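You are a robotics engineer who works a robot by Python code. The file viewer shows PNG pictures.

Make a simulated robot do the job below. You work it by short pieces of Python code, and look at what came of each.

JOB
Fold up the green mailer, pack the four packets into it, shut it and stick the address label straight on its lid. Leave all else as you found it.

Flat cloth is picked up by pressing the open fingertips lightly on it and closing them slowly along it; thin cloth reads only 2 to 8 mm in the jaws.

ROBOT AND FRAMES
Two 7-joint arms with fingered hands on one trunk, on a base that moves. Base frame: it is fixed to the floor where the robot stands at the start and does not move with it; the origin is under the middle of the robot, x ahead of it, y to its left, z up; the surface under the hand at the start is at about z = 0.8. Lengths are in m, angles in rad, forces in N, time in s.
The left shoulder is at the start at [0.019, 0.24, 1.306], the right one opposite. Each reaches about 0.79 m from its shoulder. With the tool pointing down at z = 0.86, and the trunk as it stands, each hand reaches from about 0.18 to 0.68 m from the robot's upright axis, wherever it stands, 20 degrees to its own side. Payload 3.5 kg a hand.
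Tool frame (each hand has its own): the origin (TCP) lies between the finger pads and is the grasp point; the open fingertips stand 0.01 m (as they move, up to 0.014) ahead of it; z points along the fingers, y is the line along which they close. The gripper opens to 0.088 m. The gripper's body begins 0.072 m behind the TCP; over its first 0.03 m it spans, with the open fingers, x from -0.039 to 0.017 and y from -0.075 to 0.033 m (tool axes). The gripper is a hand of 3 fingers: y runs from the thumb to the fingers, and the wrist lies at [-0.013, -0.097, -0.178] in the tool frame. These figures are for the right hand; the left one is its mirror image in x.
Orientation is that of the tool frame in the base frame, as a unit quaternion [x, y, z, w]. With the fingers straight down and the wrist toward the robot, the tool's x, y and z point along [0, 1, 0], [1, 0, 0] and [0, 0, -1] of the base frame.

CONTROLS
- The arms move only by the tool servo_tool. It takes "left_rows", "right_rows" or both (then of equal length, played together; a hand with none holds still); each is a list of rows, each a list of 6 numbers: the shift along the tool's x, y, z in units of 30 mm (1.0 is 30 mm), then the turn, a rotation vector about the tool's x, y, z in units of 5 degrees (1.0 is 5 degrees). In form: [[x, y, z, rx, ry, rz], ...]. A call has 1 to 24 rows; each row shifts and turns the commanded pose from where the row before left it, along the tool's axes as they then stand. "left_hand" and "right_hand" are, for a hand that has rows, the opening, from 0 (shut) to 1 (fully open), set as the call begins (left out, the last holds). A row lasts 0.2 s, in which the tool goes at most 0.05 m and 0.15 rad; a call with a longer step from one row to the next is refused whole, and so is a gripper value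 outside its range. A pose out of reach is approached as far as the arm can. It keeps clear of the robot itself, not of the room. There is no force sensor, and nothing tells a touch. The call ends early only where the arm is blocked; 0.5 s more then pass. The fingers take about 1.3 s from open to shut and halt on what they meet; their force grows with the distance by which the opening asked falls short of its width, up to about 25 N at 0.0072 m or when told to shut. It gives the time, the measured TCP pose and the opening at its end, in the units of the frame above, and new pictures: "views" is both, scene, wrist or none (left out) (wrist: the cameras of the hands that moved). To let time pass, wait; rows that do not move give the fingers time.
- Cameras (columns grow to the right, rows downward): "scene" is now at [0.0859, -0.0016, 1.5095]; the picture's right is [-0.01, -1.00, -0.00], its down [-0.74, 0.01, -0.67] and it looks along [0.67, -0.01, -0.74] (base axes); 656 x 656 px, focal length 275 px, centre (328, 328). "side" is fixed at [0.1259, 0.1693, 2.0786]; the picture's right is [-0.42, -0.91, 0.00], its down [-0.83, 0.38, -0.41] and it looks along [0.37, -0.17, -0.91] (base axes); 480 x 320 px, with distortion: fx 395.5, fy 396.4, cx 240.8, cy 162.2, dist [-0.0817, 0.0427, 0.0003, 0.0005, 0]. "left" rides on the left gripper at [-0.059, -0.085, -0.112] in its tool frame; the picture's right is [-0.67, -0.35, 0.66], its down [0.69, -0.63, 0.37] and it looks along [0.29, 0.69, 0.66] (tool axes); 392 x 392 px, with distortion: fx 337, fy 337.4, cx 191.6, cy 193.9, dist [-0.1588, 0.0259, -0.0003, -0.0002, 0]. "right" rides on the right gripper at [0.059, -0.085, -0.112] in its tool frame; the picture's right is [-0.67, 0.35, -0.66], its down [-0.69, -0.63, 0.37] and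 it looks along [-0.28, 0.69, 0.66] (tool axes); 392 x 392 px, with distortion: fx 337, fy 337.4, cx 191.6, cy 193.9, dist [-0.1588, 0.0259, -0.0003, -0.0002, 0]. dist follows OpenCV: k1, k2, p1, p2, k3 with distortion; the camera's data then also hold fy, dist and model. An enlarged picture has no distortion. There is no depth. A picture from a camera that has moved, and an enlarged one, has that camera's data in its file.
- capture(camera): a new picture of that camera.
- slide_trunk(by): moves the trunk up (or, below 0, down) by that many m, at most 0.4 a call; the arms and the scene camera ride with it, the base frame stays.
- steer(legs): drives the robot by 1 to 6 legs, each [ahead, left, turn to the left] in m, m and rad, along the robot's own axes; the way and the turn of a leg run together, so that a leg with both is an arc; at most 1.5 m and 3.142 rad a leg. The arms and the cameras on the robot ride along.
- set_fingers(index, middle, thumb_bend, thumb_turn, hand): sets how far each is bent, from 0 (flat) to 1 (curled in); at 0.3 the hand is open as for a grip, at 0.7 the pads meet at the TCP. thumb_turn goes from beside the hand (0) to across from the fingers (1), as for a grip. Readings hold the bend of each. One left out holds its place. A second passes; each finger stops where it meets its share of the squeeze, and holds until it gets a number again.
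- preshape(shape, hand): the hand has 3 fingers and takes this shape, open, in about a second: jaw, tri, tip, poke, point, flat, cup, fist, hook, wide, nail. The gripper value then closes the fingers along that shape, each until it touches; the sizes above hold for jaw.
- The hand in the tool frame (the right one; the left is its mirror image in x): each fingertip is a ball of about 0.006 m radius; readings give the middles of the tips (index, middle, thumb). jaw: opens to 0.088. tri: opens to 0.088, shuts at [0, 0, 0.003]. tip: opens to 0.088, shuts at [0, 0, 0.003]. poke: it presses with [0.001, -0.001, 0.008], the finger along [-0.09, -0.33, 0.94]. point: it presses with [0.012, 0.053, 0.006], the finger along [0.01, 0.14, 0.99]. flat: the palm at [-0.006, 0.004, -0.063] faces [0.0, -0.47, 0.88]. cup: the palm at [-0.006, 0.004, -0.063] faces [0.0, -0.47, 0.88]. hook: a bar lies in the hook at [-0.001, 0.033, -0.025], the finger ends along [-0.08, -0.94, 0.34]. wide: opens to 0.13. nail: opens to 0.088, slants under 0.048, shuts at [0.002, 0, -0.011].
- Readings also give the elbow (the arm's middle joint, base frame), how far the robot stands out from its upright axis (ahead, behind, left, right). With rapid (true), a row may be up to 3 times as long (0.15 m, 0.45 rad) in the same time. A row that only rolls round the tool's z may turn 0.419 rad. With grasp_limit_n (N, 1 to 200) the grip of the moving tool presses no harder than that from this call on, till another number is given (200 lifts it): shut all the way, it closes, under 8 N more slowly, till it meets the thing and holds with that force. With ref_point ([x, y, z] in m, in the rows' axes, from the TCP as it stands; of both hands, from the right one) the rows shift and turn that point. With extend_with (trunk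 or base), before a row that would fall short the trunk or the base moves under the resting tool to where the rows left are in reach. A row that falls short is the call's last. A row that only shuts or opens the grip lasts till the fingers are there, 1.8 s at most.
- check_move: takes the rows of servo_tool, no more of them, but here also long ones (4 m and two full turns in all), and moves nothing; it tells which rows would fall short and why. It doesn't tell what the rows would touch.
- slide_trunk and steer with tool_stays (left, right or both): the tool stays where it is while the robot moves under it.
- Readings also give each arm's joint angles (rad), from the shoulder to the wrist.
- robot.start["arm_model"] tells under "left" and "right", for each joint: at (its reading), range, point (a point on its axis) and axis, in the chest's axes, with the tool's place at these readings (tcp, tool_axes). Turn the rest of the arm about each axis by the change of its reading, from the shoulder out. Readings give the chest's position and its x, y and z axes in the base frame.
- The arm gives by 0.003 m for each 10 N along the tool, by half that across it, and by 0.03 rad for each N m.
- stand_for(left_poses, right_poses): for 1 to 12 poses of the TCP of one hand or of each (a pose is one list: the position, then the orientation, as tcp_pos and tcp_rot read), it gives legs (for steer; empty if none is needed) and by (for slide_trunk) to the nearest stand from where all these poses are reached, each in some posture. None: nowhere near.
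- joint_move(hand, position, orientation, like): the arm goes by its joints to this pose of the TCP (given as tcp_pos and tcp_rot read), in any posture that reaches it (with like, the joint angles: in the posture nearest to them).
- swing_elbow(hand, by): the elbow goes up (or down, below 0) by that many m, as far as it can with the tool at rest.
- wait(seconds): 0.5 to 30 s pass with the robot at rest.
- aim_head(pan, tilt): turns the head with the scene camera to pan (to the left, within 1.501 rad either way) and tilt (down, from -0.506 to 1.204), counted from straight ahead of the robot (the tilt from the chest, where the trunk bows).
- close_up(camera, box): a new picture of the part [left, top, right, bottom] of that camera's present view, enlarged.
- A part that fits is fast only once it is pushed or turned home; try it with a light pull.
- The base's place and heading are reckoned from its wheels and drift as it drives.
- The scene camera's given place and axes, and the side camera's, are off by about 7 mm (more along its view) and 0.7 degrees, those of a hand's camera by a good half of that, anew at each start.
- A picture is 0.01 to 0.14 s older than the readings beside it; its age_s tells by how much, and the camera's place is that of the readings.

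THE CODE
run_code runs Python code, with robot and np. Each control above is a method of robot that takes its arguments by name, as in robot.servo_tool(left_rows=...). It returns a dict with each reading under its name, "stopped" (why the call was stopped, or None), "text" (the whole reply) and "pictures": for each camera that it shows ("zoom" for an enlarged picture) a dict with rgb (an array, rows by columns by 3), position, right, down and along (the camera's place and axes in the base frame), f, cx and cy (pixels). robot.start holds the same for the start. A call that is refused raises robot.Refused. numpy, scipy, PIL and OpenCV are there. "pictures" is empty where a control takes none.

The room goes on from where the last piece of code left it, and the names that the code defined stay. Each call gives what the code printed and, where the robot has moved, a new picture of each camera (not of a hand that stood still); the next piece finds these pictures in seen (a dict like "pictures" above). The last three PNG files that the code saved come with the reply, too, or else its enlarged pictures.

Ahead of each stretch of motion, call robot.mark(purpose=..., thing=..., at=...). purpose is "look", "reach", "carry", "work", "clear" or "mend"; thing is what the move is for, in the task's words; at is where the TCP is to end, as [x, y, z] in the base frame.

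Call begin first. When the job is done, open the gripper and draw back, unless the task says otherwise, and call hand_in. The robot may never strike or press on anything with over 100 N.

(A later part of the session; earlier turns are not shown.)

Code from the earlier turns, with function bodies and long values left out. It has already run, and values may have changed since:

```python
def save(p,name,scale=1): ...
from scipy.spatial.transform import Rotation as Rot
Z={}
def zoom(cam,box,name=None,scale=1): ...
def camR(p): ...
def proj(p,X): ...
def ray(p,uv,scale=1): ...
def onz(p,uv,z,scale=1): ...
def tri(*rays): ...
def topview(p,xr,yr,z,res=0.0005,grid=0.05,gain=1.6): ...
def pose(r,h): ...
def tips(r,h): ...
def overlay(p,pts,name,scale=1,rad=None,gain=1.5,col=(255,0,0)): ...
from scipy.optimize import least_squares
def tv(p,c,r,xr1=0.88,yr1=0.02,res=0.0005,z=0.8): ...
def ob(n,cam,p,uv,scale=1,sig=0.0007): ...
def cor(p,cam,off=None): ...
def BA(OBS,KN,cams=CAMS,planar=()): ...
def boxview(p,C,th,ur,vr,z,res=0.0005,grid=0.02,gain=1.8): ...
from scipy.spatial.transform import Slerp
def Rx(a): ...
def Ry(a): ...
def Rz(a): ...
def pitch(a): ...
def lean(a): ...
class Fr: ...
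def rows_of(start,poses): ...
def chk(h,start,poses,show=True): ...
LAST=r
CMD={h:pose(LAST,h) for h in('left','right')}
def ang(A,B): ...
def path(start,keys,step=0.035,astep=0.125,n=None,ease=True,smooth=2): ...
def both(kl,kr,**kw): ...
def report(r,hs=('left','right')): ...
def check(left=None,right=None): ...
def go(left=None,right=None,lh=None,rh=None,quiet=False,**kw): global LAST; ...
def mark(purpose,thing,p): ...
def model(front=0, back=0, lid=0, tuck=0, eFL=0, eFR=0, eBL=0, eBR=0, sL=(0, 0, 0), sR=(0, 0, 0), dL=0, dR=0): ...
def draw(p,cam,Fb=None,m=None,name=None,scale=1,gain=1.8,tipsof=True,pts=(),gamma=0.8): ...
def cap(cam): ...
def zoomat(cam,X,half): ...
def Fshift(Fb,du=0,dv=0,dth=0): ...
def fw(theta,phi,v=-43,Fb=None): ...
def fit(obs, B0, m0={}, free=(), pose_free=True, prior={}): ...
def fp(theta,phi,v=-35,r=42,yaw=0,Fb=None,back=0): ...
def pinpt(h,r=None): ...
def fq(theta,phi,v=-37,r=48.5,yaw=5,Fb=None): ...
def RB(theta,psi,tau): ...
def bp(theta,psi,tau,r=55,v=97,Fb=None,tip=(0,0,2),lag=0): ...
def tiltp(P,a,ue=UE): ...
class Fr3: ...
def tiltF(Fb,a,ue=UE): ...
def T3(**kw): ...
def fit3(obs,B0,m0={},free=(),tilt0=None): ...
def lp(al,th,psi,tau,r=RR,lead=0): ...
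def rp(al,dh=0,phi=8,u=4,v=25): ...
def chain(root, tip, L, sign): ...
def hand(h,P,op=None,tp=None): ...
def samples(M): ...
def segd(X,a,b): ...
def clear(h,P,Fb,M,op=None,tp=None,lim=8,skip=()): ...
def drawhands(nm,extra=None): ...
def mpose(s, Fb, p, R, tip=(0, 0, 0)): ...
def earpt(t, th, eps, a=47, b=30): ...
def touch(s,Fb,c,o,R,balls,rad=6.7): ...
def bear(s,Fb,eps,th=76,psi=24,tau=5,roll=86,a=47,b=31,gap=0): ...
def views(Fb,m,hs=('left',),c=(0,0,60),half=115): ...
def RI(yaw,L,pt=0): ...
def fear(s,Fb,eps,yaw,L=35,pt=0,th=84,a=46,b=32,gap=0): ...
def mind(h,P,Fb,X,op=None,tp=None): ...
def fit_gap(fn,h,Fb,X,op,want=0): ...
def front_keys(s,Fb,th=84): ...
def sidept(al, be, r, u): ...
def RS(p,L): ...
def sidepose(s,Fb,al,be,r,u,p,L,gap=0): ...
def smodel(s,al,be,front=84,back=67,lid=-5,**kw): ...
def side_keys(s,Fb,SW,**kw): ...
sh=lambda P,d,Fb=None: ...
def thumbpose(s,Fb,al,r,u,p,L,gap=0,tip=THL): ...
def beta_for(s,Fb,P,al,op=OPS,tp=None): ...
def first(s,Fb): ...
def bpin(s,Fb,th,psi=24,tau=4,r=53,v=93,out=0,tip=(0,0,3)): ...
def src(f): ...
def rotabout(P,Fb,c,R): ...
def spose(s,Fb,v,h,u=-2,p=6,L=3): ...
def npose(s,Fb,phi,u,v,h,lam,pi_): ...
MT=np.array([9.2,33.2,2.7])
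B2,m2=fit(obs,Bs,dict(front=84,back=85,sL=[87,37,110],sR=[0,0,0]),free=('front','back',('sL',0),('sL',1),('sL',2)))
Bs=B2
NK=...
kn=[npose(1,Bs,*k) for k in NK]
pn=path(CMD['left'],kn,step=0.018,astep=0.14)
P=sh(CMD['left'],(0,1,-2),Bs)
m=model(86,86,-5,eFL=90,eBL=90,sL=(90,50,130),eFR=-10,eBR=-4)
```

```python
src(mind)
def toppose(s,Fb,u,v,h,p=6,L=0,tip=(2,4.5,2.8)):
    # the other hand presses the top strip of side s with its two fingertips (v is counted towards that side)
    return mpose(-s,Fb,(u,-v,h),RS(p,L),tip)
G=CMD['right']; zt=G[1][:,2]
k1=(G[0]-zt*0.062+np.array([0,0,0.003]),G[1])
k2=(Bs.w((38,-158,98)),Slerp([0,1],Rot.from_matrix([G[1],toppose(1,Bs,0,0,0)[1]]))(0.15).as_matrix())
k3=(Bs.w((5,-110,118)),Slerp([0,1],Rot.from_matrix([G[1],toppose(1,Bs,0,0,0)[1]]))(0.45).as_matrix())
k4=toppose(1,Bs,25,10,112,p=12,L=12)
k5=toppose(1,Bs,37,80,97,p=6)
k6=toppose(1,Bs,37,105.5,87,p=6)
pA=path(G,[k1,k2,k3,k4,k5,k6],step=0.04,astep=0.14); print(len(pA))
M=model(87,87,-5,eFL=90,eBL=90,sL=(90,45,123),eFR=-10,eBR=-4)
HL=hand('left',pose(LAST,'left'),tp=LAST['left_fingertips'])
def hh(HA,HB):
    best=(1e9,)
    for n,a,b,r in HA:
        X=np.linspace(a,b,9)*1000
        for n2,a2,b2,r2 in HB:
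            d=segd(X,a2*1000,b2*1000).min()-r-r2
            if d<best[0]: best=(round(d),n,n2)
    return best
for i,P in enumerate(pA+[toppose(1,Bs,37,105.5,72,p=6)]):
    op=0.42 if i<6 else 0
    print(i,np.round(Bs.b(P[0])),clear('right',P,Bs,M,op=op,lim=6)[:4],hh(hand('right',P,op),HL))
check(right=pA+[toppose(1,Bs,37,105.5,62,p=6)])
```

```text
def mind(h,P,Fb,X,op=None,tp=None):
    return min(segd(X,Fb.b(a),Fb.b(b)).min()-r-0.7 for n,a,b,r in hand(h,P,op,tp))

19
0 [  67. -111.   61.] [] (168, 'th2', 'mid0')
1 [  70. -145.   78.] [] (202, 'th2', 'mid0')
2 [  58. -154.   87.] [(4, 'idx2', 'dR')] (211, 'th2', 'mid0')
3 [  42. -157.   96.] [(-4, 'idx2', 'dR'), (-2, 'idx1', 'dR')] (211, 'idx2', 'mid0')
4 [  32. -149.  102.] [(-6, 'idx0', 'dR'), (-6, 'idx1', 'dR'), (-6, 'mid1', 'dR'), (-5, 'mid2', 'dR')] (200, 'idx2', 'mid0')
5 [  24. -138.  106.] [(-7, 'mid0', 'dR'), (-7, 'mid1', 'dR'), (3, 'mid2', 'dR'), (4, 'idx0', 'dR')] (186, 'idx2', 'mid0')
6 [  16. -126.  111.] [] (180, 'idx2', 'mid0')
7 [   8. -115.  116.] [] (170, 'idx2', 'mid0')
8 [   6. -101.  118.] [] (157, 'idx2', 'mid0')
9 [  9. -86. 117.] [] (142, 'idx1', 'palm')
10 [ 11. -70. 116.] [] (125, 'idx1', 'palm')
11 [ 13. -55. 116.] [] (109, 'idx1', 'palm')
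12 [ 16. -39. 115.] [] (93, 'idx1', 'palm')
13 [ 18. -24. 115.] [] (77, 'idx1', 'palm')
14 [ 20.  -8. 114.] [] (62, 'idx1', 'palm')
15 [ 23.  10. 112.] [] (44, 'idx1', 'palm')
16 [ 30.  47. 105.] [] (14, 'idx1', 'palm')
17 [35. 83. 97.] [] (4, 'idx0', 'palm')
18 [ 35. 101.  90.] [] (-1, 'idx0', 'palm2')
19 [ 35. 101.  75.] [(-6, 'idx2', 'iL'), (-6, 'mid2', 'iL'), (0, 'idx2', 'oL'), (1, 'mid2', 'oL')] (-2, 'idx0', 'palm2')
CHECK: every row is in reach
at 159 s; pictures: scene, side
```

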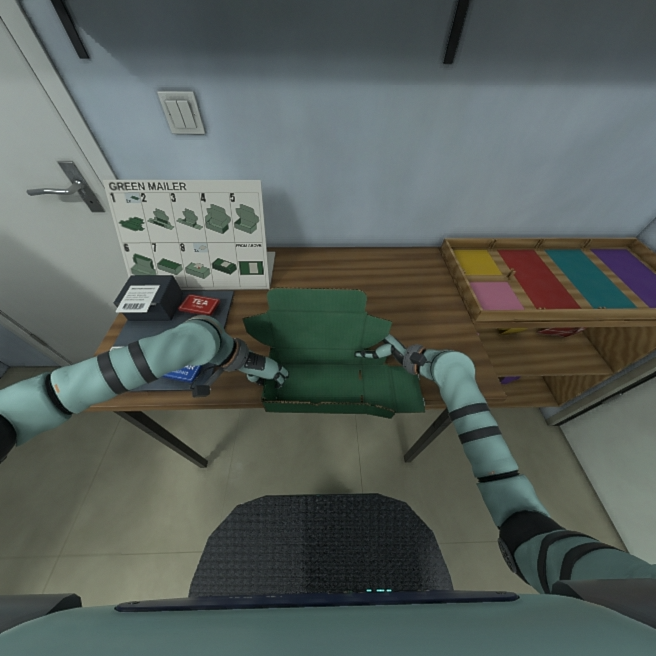

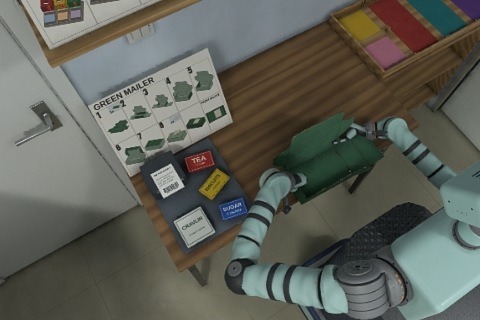

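```python
Rt=toppose(1,Bs,0,0,0,p=3,L=12)[1]
sl=Slerp([0,1],Rot.from_matrix([G[1],Rt]))
k1=(G[0]-zt*0.060+np.array([0,0,0.001]),G[1])
k1b=(Bs.w((52,-174,84)),G[1])
k2=(Bs.w((18,-168,92)),sl(0.08).as_matrix())
k3=(Bs.w((-2,-110,108)),sl(0.45).as_matrix())
k4=toppose(1,Bs,25,10,112,p=8,L=16)
k5=toppose(1,Bs,43,75,98,p=3,L=12)
k6=toppose(1,Bs,43,105.5,88,p=3,L=12)
pA=path(G,[k1,k1b,k2,k3,k4,k5,k6],step=0.04,astep=0.14); print(len(pA))
for i,P in enumerate(pA+[toppose(1,Bs,43,105.5,74,p=3,L=12)]):
    op=0.42 if i<7 else 0
    print(i,np.round(Bs.b(P[0])),clear('right',P,Bs,M,op=op,lim=6)[:4],hh(hand('right',P,op),HL))
check(right=pA+[toppose(1,Bs,43,105.5,60,p=3,L=12)])
```

```text
19
0 [  67. -112.   60.] [] (168, 'th2', 'mid0')
1 [  71. -147.   76.] [] (204, 'th2', 'mid0')
2 [  49. -173.   85.] [] (228, 'th2', 'mid0')
3 [  18. -167.   92.] [] (216, 'idx2', 'mid0')
4 [  13. -155.   96.] [] (202, 'idx2', 'mid0')
5 [   9. -143.   99.] [] (188, 'idx2', 'mid0')
6 [   5. -131.  102.] [] (175, 'idx2', 'mid0')
7 [   1. -118.  106.] [] (170, 'idx2', 'mid0')
8 [  -1. -105.  108.] [] (158, 'idx2', 'mid0')
9 [  2. -89. 109.] [] (143, 'idx2', 'mid0')
10 [  6. -73. 110.] [] (128, 'idx1', 'palm')
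11 [  9. -57. 110.] [] (112, 'idx1', 'palm')
12 [ 13. -41. 111.] [] (95, 'idx1', 'palm')
13 [ 16. -25. 112.] [] (79, 'idx1', 'palm')
14 [ 20.  -9. 113.] [] (64, 'idx1', 'palm')
15 [ 24.   9. 112.] [] (47, 'idx1', 'palm')
16 [ 34.  46. 105.] [] (20, 'idx1', 'palm')
17 [41. 82. 96.] [(1, 'wrist', 'tuck'), (2, 'ring', 'tuck')] (13, 'idx1', 'palm')
18 [ 41. 101.  90.] [(0, 'wrist', 'tuck'), (1, 'ring', 'tuck'), (4, 'ring', 'lid')] (9, 'idx0', 'palm2')
19 [ 41. 101.  76.] [(-4, 'idx2', 'iL'), (-4, 'mid2', 'iL'), (-2, 'wrist', 'tuck'), (-1, 'ring', 'lid')] (9, 'idx0', 'palm2')
CHECK: every row is in reach
at 159 s; pictures: scene, side
```

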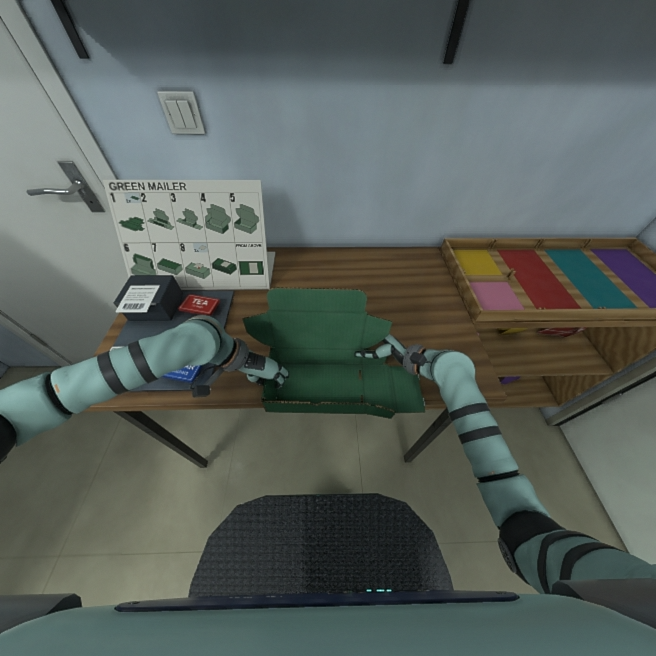

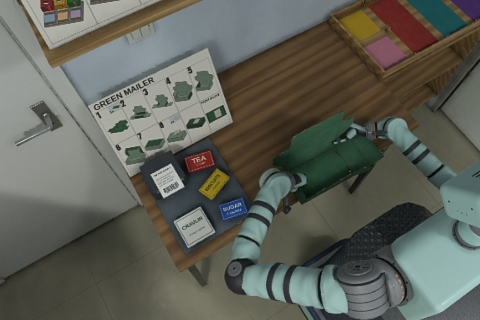

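```python
k5=toppose(1,Bs,42,75,98,p=7,L=12)
k6=toppose(1,Bs,43,105.5,88,p=7,L=12)
G1=sh(G,(0,0,3.5))
pA=path(G1,[k1,k1b,k2,k3,k4,k5,k6],step=0.04,astep=0.14)
mark('clear','back wall of the green mailer',k2)
go(right=[G1,G1,G1]+pA[:4],rh=0.42,quiet=True)
mark('reach','top of the left wall of the green mailer',k6)
go(right=pA[4:],rh=0.0)
report(LAST,('left',))
print(np.round(Bs.b(tips(LAST,'right')),1))
m=model(87,87,-5,eFL=90,eBL=90,sL=(90,45,123),eFR=-10,eBR=-4)
draw(zoomat('scene',Bs.w((-10,80,40)),50),'scene',None,None,'b',1.6,gain=2.2,tipsof=False)
draw(cap('left'),'left',Bs,m,'a',2.5,2.5)
draw(cap('right'),'right',Bs,m,'c',2.5,2.5)
```

```text
right tcp [-0.3 96.3 92.7] err [-1.4 -1.   3.2] rot [-0.2 -0.2 -0.3] w 0.0 tips [[-5.5, 96.5, 90.1], [10.1, 98.6, 92.0], [1.7, 99.0, 93.4]] elb [-191. -254.  195.]
left tcp [-47.2 106.   27.2] err [ 0.7 -0.4 -2.6] rot [-0.  -0.2 -0. ] w 0.0119 tips [[-51.9, 94.5, 23.8], [-37.6, 93.8, 26.4], [-47.2, 110.3, 27.0]] elb [-230.  423.  252.]
[[ 34.1  99.4  90.1]
 [ 49.7 102.1  92. ]
 [ 41.2 102.2  93.4]]
at 165 s; pictures: scene, right, left, side, b.png, a.png, c.png
```

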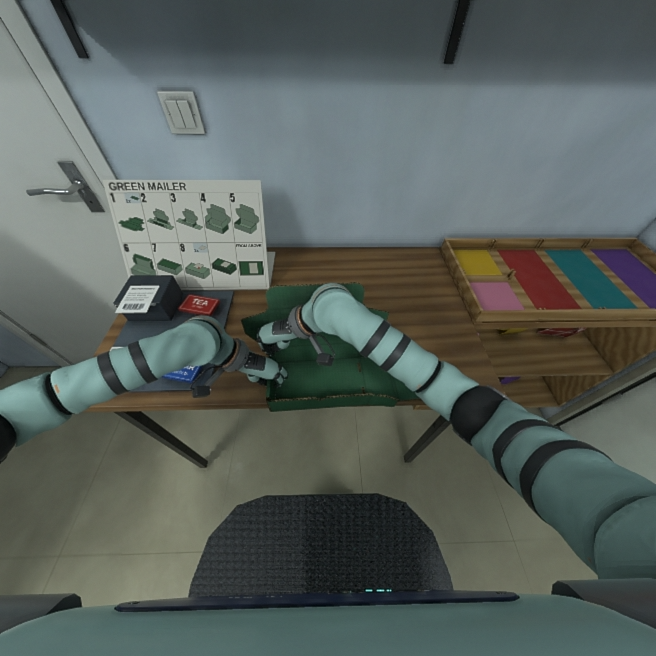

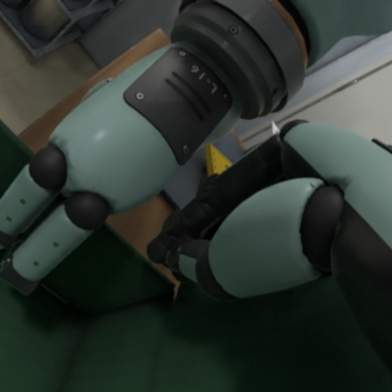

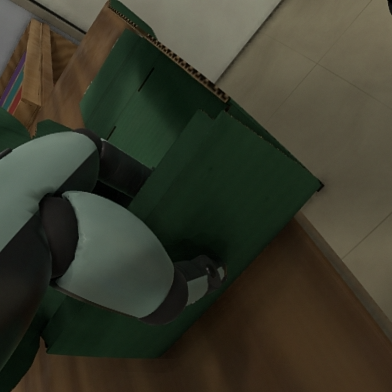

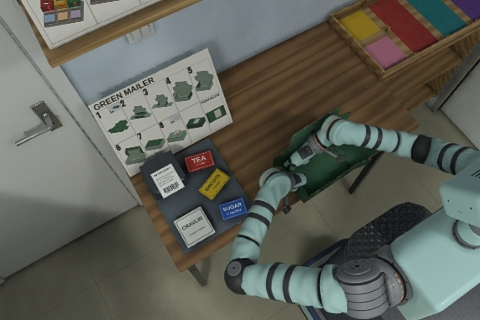

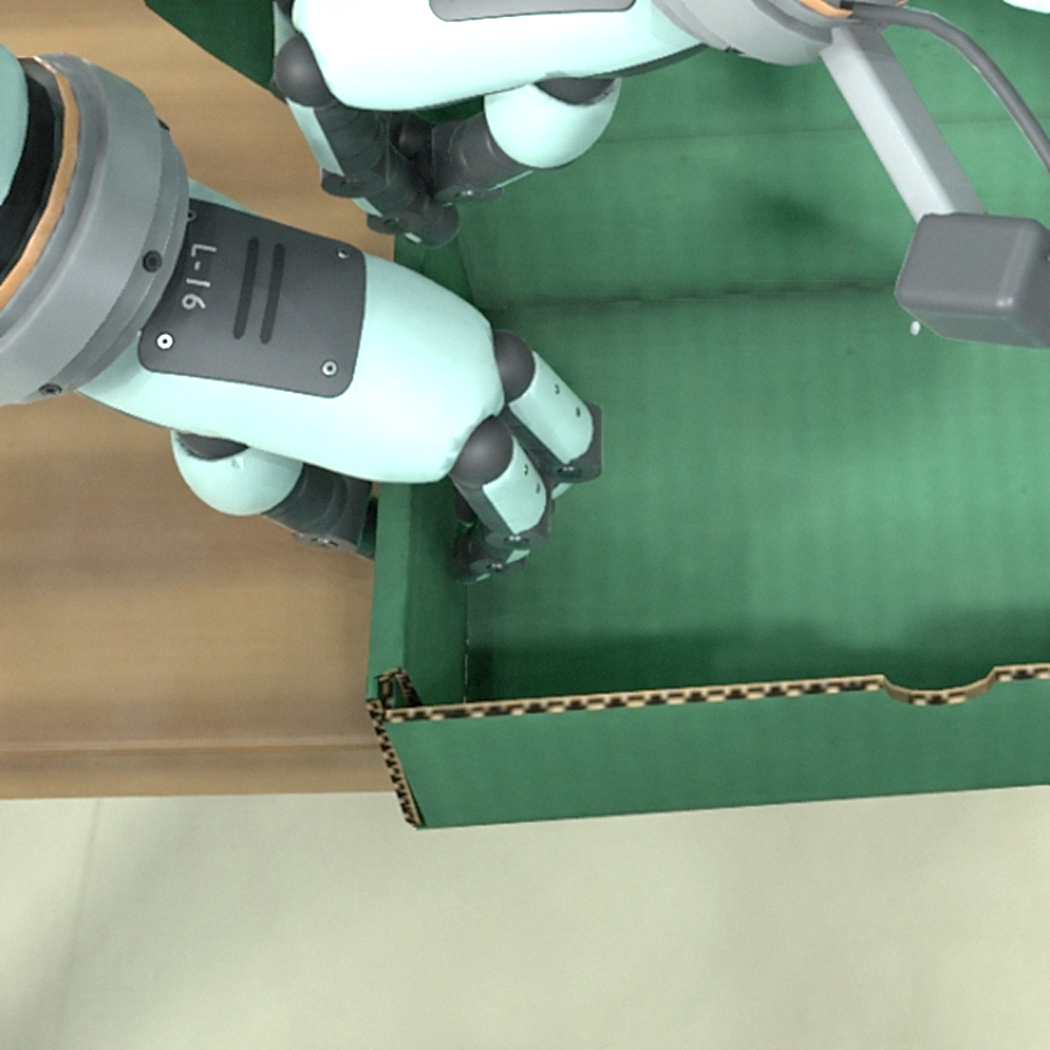

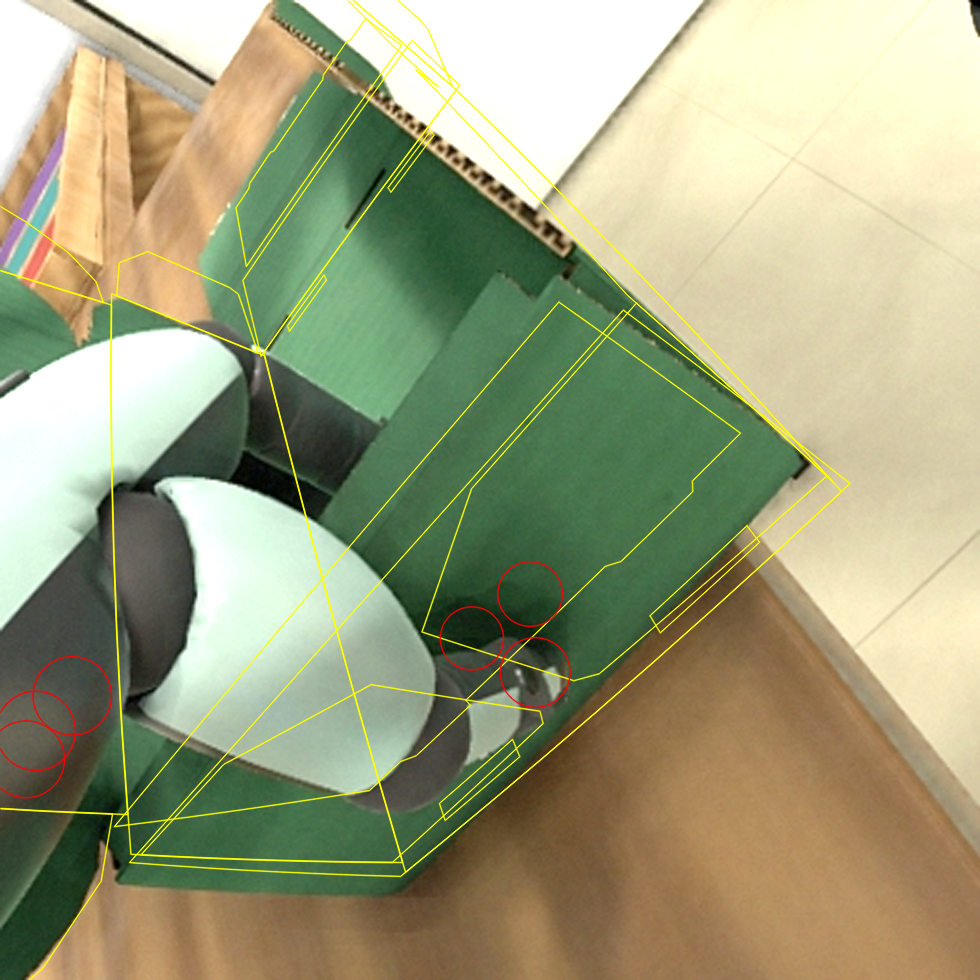

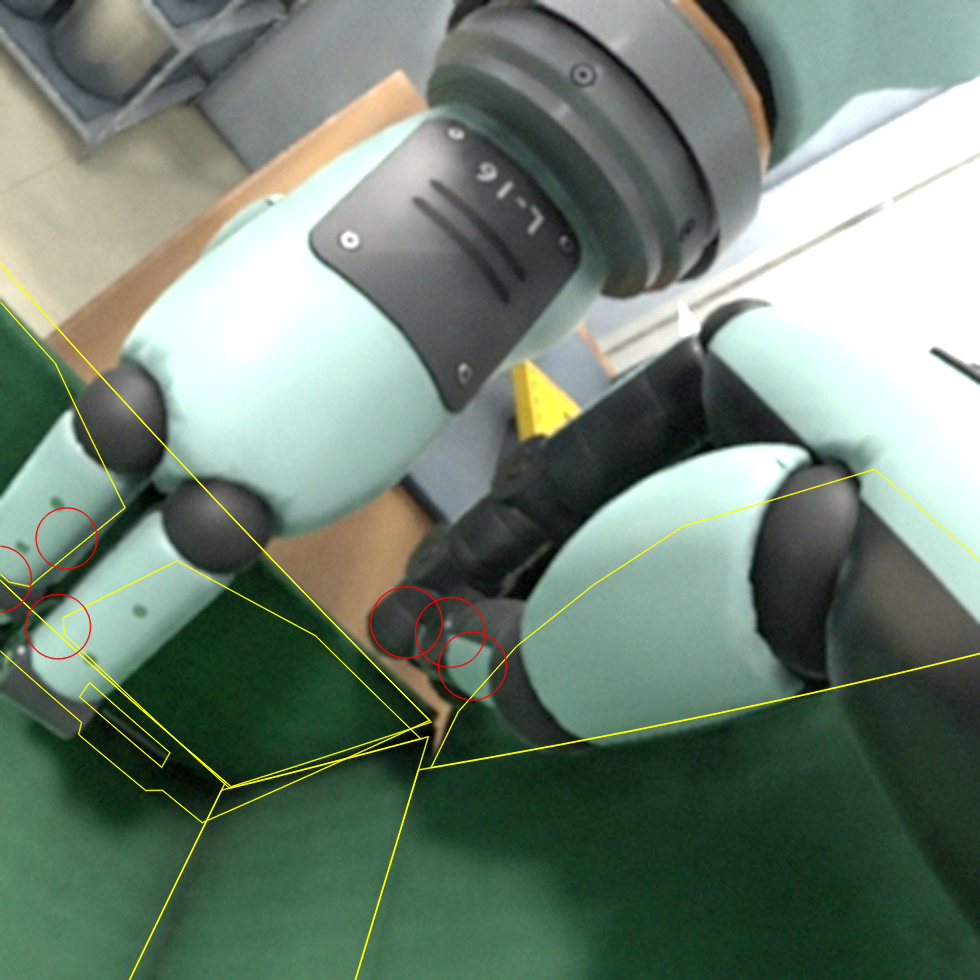

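```python
draw(zoomat('scene',Bs.w((-50,95,35)),17),'scene',None,None,'b',1.6,gain=2.8,tipsof=False,gamma=0.7)
draw(zoomat('right',Bs.w((40,100,30)),75),'right',None,None,'c',2.5,5,tipsof=False,gamma=0.7)
draw(zoomat('left',Bs.w((-58,103,66)),55),'left',None,None,'a',2.5,3.5,tipsof=False)
```

```text
at 165 s; pictures: b.png, c.png, a.png
```

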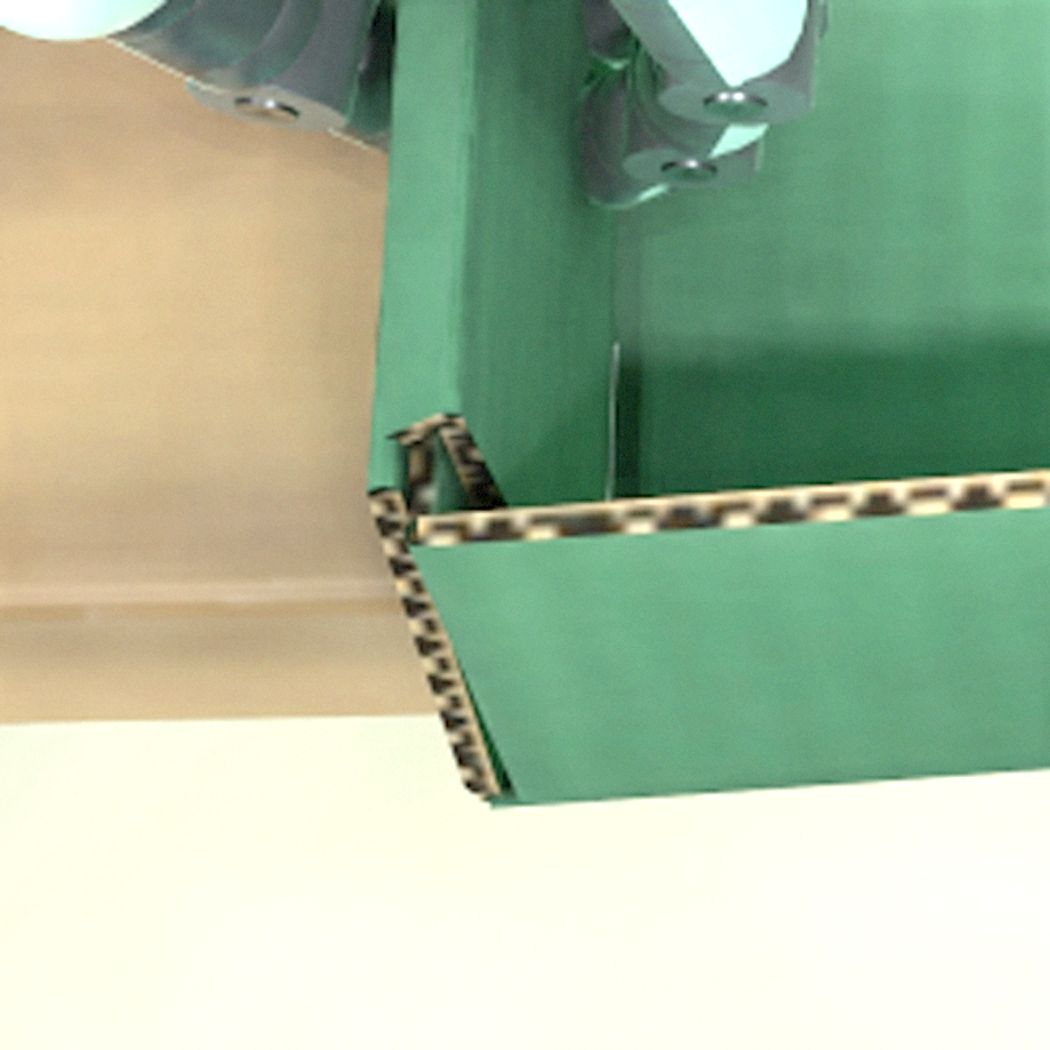

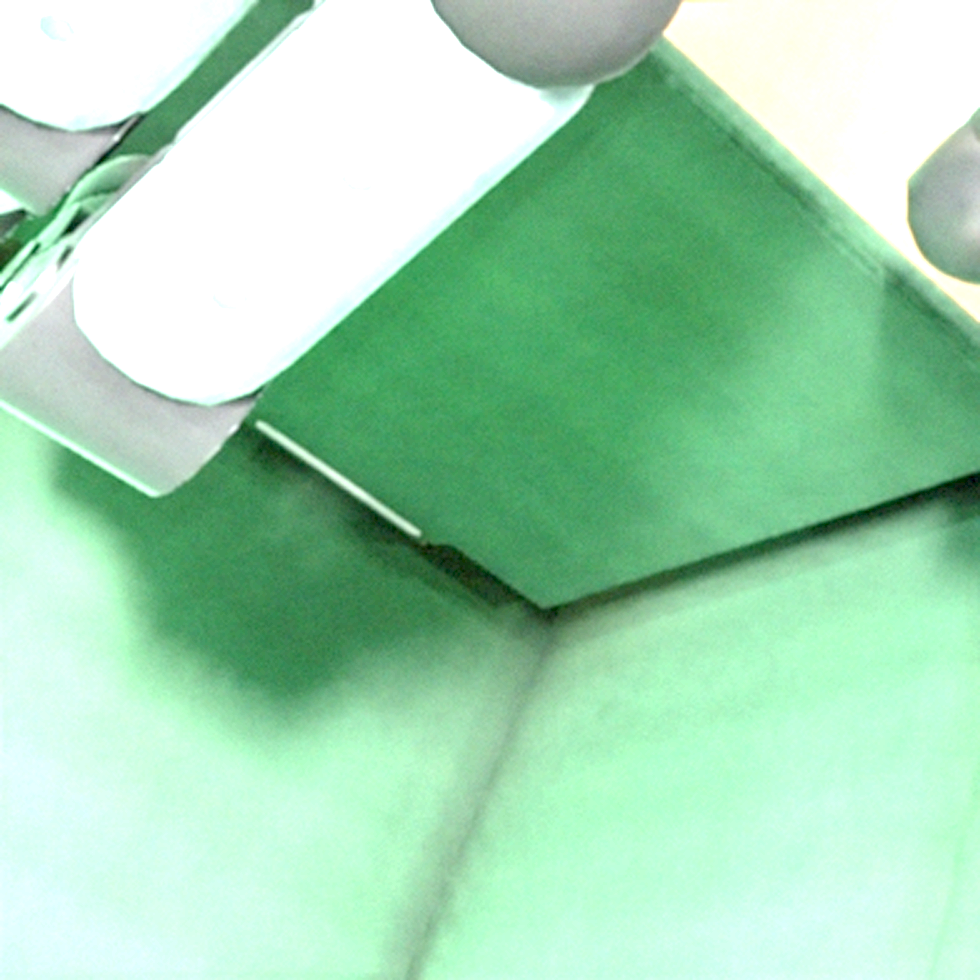

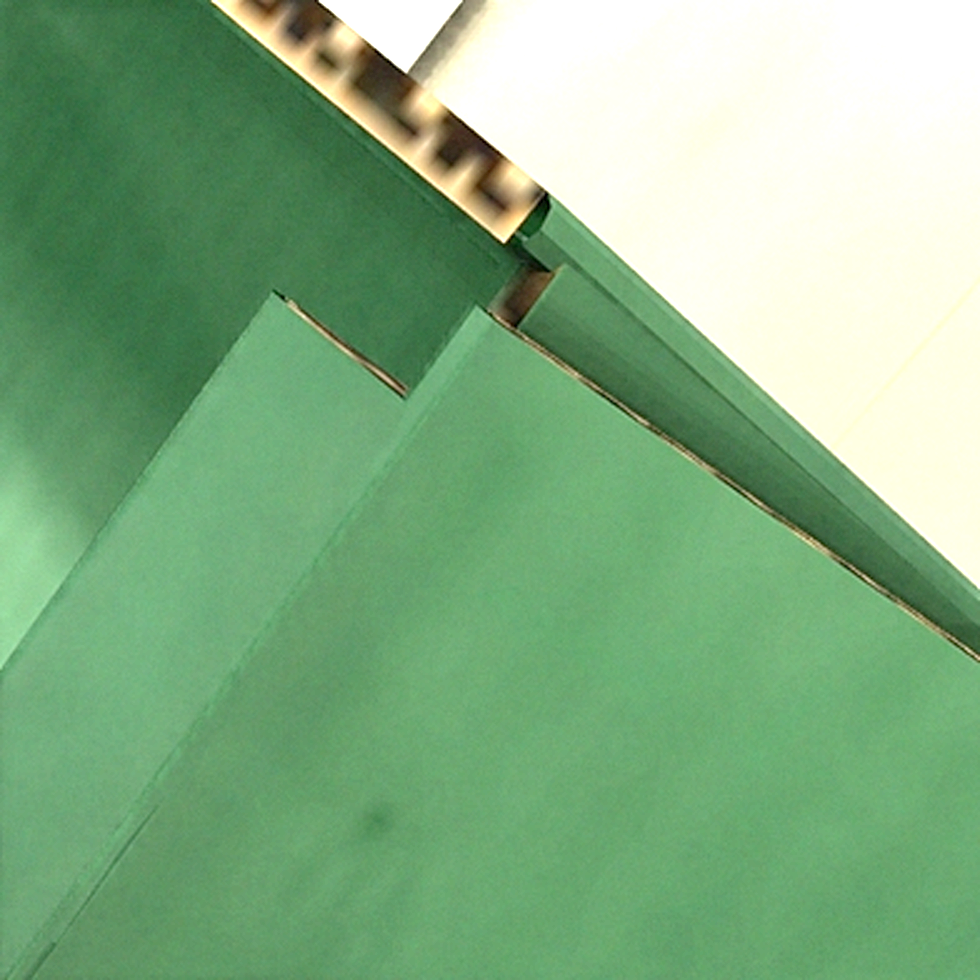

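```python
draw(zoomat('scene',Bs.w((-30,0,40)),85),'scene',None,None,'d',1.6,gain=2.2,tipsof=False)
obs=[('b',(386,492),'oL',3),('b',(448,418),'iL',0),('b',(415,530),'front',5),('b',(500,800),'front',6),('b',(1050,488),'front',(5,4,0.52)),('c',(541,607),'iL',2),('a',(278,297),'iL',0),('a',(483,312),'oL',3),('a',(527,218),'front',5)]
obs=[o for o in obs if o[1]!=(1050,488)]
B3,m3=fit(obs,Bs,dict(front=87,back=87,sL=[90,57,123],sR=[0,0,0]),free=('front',('sL',0),('sL',1),('sL',2)))
print(np.round(B3.b(tips(LAST,'left')),1), np.round(B3.b(tips(LAST,'right')),1))
m=model(**{**m3,'lid':-5,'eFL':90,'eBL':90,'eFR':-10,'eBR':-4})
draw(Z['d'],'scene',B3,m,'d',1.6,gain=2.2)
draw(cap('right'),'right',B3,m,'e',2.5,3.5)
```

```text
box in F [-32.9  -5.8   0. ] yaw 1.86 {'front': np.float64(86.3), 'back': np.int64(87), 'sL': array([ 92.1,  35.7, 141.6]), 'sR': array([0, 0, 0])} res [[1.9, 1.9], [0.5, 1.2], [-0.4, 1.4], [2.9, 0.3], [2.4, 1.0], [1.4, 1.4], [1.6, 1.3], [2.0, 3.5]]
[[-15.7 101.   23.8]
 [ -1.4  99.8  26.4]
 [-10.5 116.5  27. ]] [[ 30.7 101.4  90.1]
 [ 46.4 103.   92. ]
 [ 38.  103.6  93.4]]
at 165 s; pictures: d.png, e.png
```

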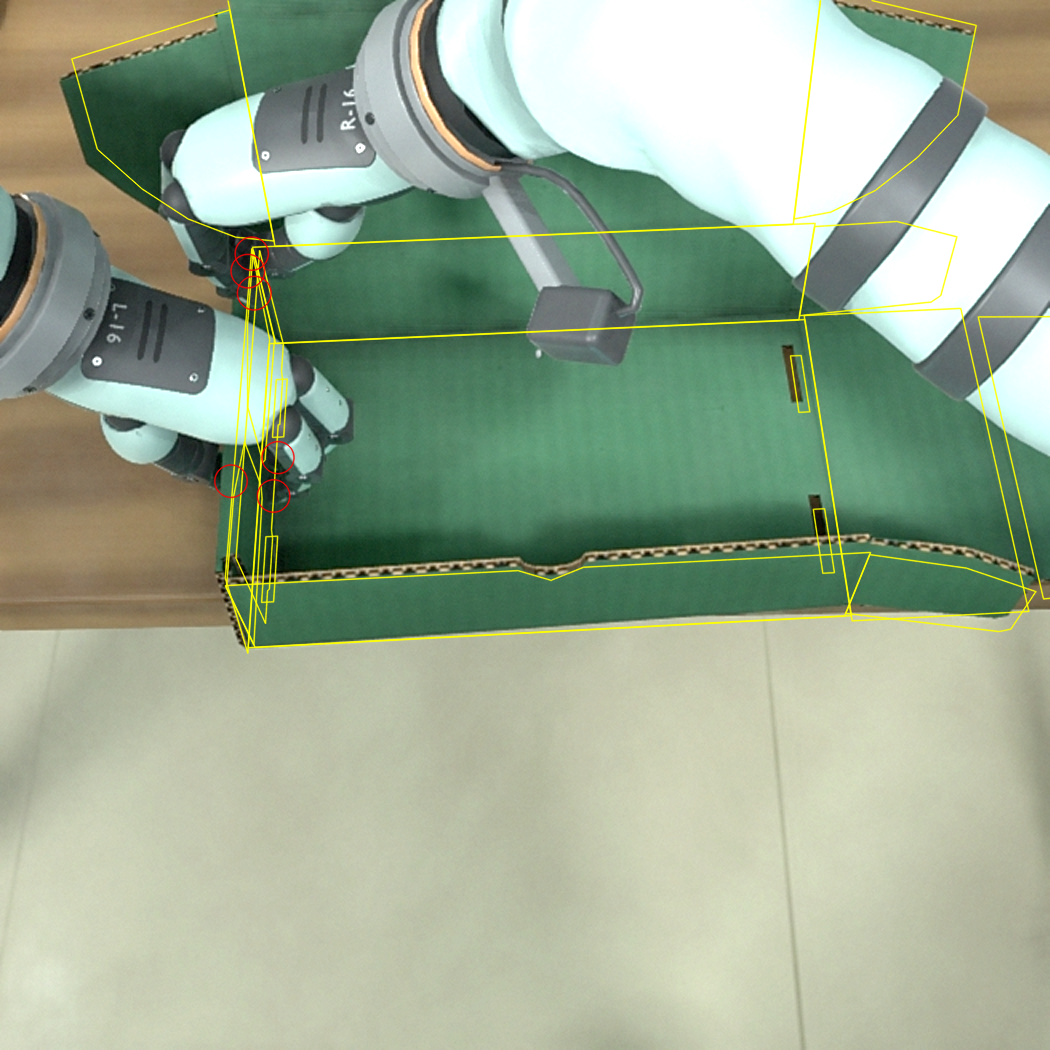

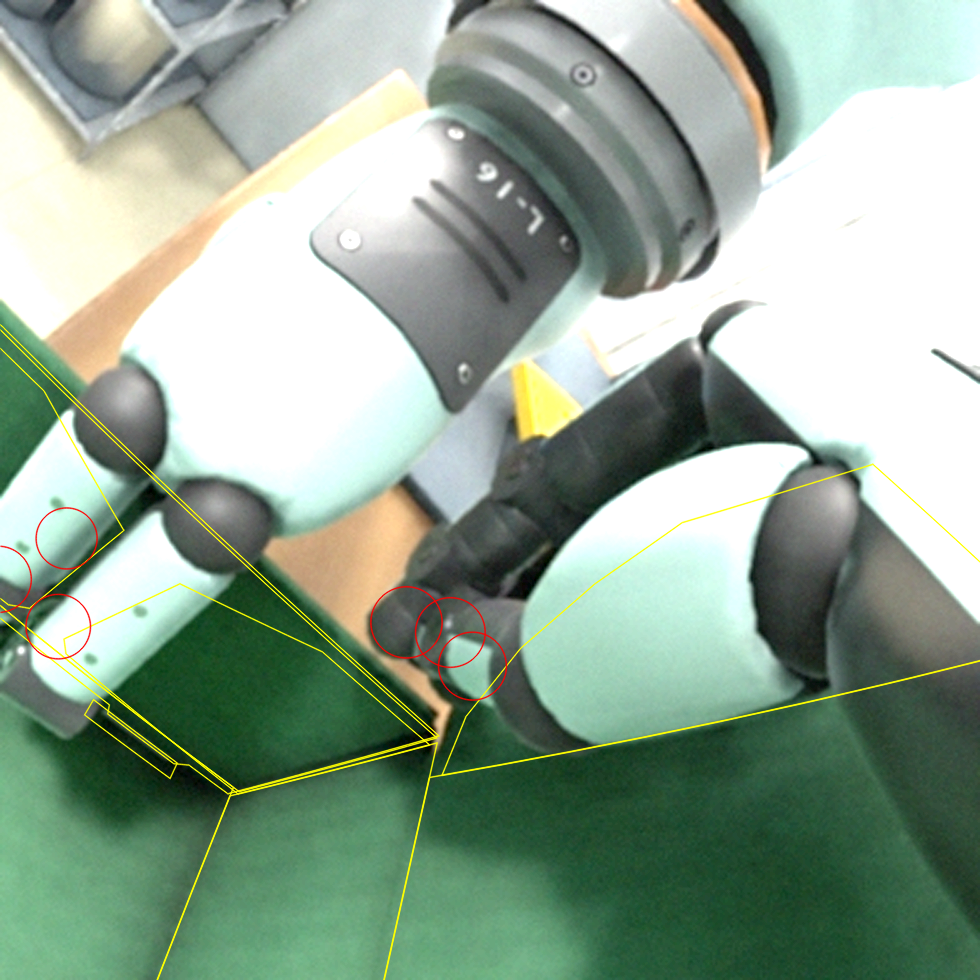

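```python
def fit6(obs,B0,m0,free,w=(1e-3,)*6):
    def mk(v):
        m={k:(list(x) if isinstance(x,(tuple,list)) else x) for k,x in m0.items()}
        for k,x in zip(free,v[6:]):
            if isinstance(k,tuple): m[k[0]][k[1]]=x
            else: m[k]=x
        return m
    def res(v):
        M=model(**mk(v)); R=Rz(v[5])@Ry(v[4])@Rx(v[3]); r=[]
        for nm,uv,pan,i in obs:
            p=Z[nm]; q=cor(p,p['cam']); P=M[pan]
            X=B0.w(v[:3]+R@(P.mean(0) if i=='c' else (P[i] if isinstance(i,int) else P[i[0]]*(1-i[2])+P[i[1]]*i[2]))); d=(X-q['position'])@q['along']
            r+=list((proj(q,X)-np.array(uv)/p['scale'])*d/q['f']*1000)
        return np.r_[r,v[:6]*np.array(w)]
    v0=np.r_[np.zeros(6),[m0[k[0]][k[1]] if isinstance(k,tuple) else m0.get(k,0) for k in free]]
    s=least_squares(res,v0); m=mk(s.x)
    print('shift',np.round(s.x[:3],1),'roll,pitch,yaw',np.round(s.x[3:6],2),{k:np.round(x,1).tolist() for k,x in m.items()},'res',np.round(s.fun[:-6].reshape(-1,2),1).tolist())
    return s.x,m
obs2=obs+[('d',(792,373),'slot-11','c'),('d',(870,538),'front',1),('d',(850,606),'front',0),('d',(586,556),'front',2),('d',(520,562),'front',4)]
x,m3=fit6(obs2,B3,dict(front=87,back=87,sL=[90,57,123],sR=[0,0,0]),free=('front',('sL',0),('sL',1),('sL',2)))
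```

```text
shift [0.6 1.5 2.4] roll,pitch,yaw [0.27 1.51 1.38] {'front': 85.5, 'back': 87, 'sL': [90.3, 65.2, 111.3], 'sR': [0, 0, 0]} res [[-0.6, 0.3], [0.3, 0.4], [-0.7, 0.5], [2.2, 0.4], [0.6, 0.2], [-0.1, 0.3], [-0.6, -0.4], [-0.5, 0.1], [0.6, 1.2], [0.5, -0.5], [-2.0, -0.8], [-0.4, 0.4], [-0.3, -0.0]]
at 165 s; pictures: none, as the robot has not moved
```

```python
Bs=Fshift(B3,0.6,1.5,1.38)
t=Bs.b(tips(LAST,'right')); print(np.round(t,1))
dv=106-t[:2,1].mean(); R0_=CMD['right']
kp=[sh(R0_,(2,dv,-6),Bs),sh(R0_,(2,dv,-14),Bs),sh(R0_,(2,dv,-20),Bs),sh(R0_,(2,dv,-25),Bs)]
L0_=CMD['left']
mark('work','top of the left wall of the green mailer',kp[-1])
go(left=[sh(L0_,(0,0,-3)),sh(L0_,(0,0,-6)),sh(L0_,(0,0,-7))],right=kp)
print(np.round(Bs.b(tips(LAST,'right')),1)); print(LAST['text'][:200])
draw(zoomat('scene',Bs.w((-50,95,35)),17),'scene',None,None,'b',1.6,gain=2.8,tipsof=False,gamma=0.7)
draw(zoomat('right',Bs.w((40,100,35)),100),'right',None,None,'c',2.5,5,tipsof=False,gamma=0.7)
draw(zoomat('left',Bs.w((-58,103,66)),55),'left',None,None,'a',2.5,3.5,tipsof=False)
```

```text
[[ 32.5  99.1  90.1]
 [ 48.2 100.4  92. ]
 [ 39.9 101.2  93.4]]
left tcp [-45.2 105.3  24.9] err [ 2.6 -1.1  2.1] rot [-0.2 -0.3  0.1] w 0.0123 tips [[-52.1, 94.7, 23.0], [-36.1, 91.8, 23.2], [-43.7, 109.3, 25.1]] elb [-232.  422.  252.]
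right tcp [  1.5 105.6  67. ] err [-1.2  1.9  2.5] rot [-0.1 -0.1 -0.1] w 0.0 tips [[-3.3, 106.0, 64.0], [8.5, 105.9, 66.1], [1.9, 106.6, 68.0]] elb [-183. -260.  208.]
[[ 35.2 108.5  64. ]
 [ 47.1 107.8  66.1]
 [ 40.5 108.8  68. ]]
t: 166.2
left_tcp_pos: [0.4759, -0.1839, 0.8249]
left_tcp_rot: [0.997, 0.062, 0.046, 0.0]
left_gripper_width: 0.0123
left_shape: jaw
left_bend: [0.67, 0.65, 0.67, 1.0]
left_fingertips: [[-0.007, 0.010
at 166 s; pictures: scene, right, left, side, b.png, c.png, a.png
```

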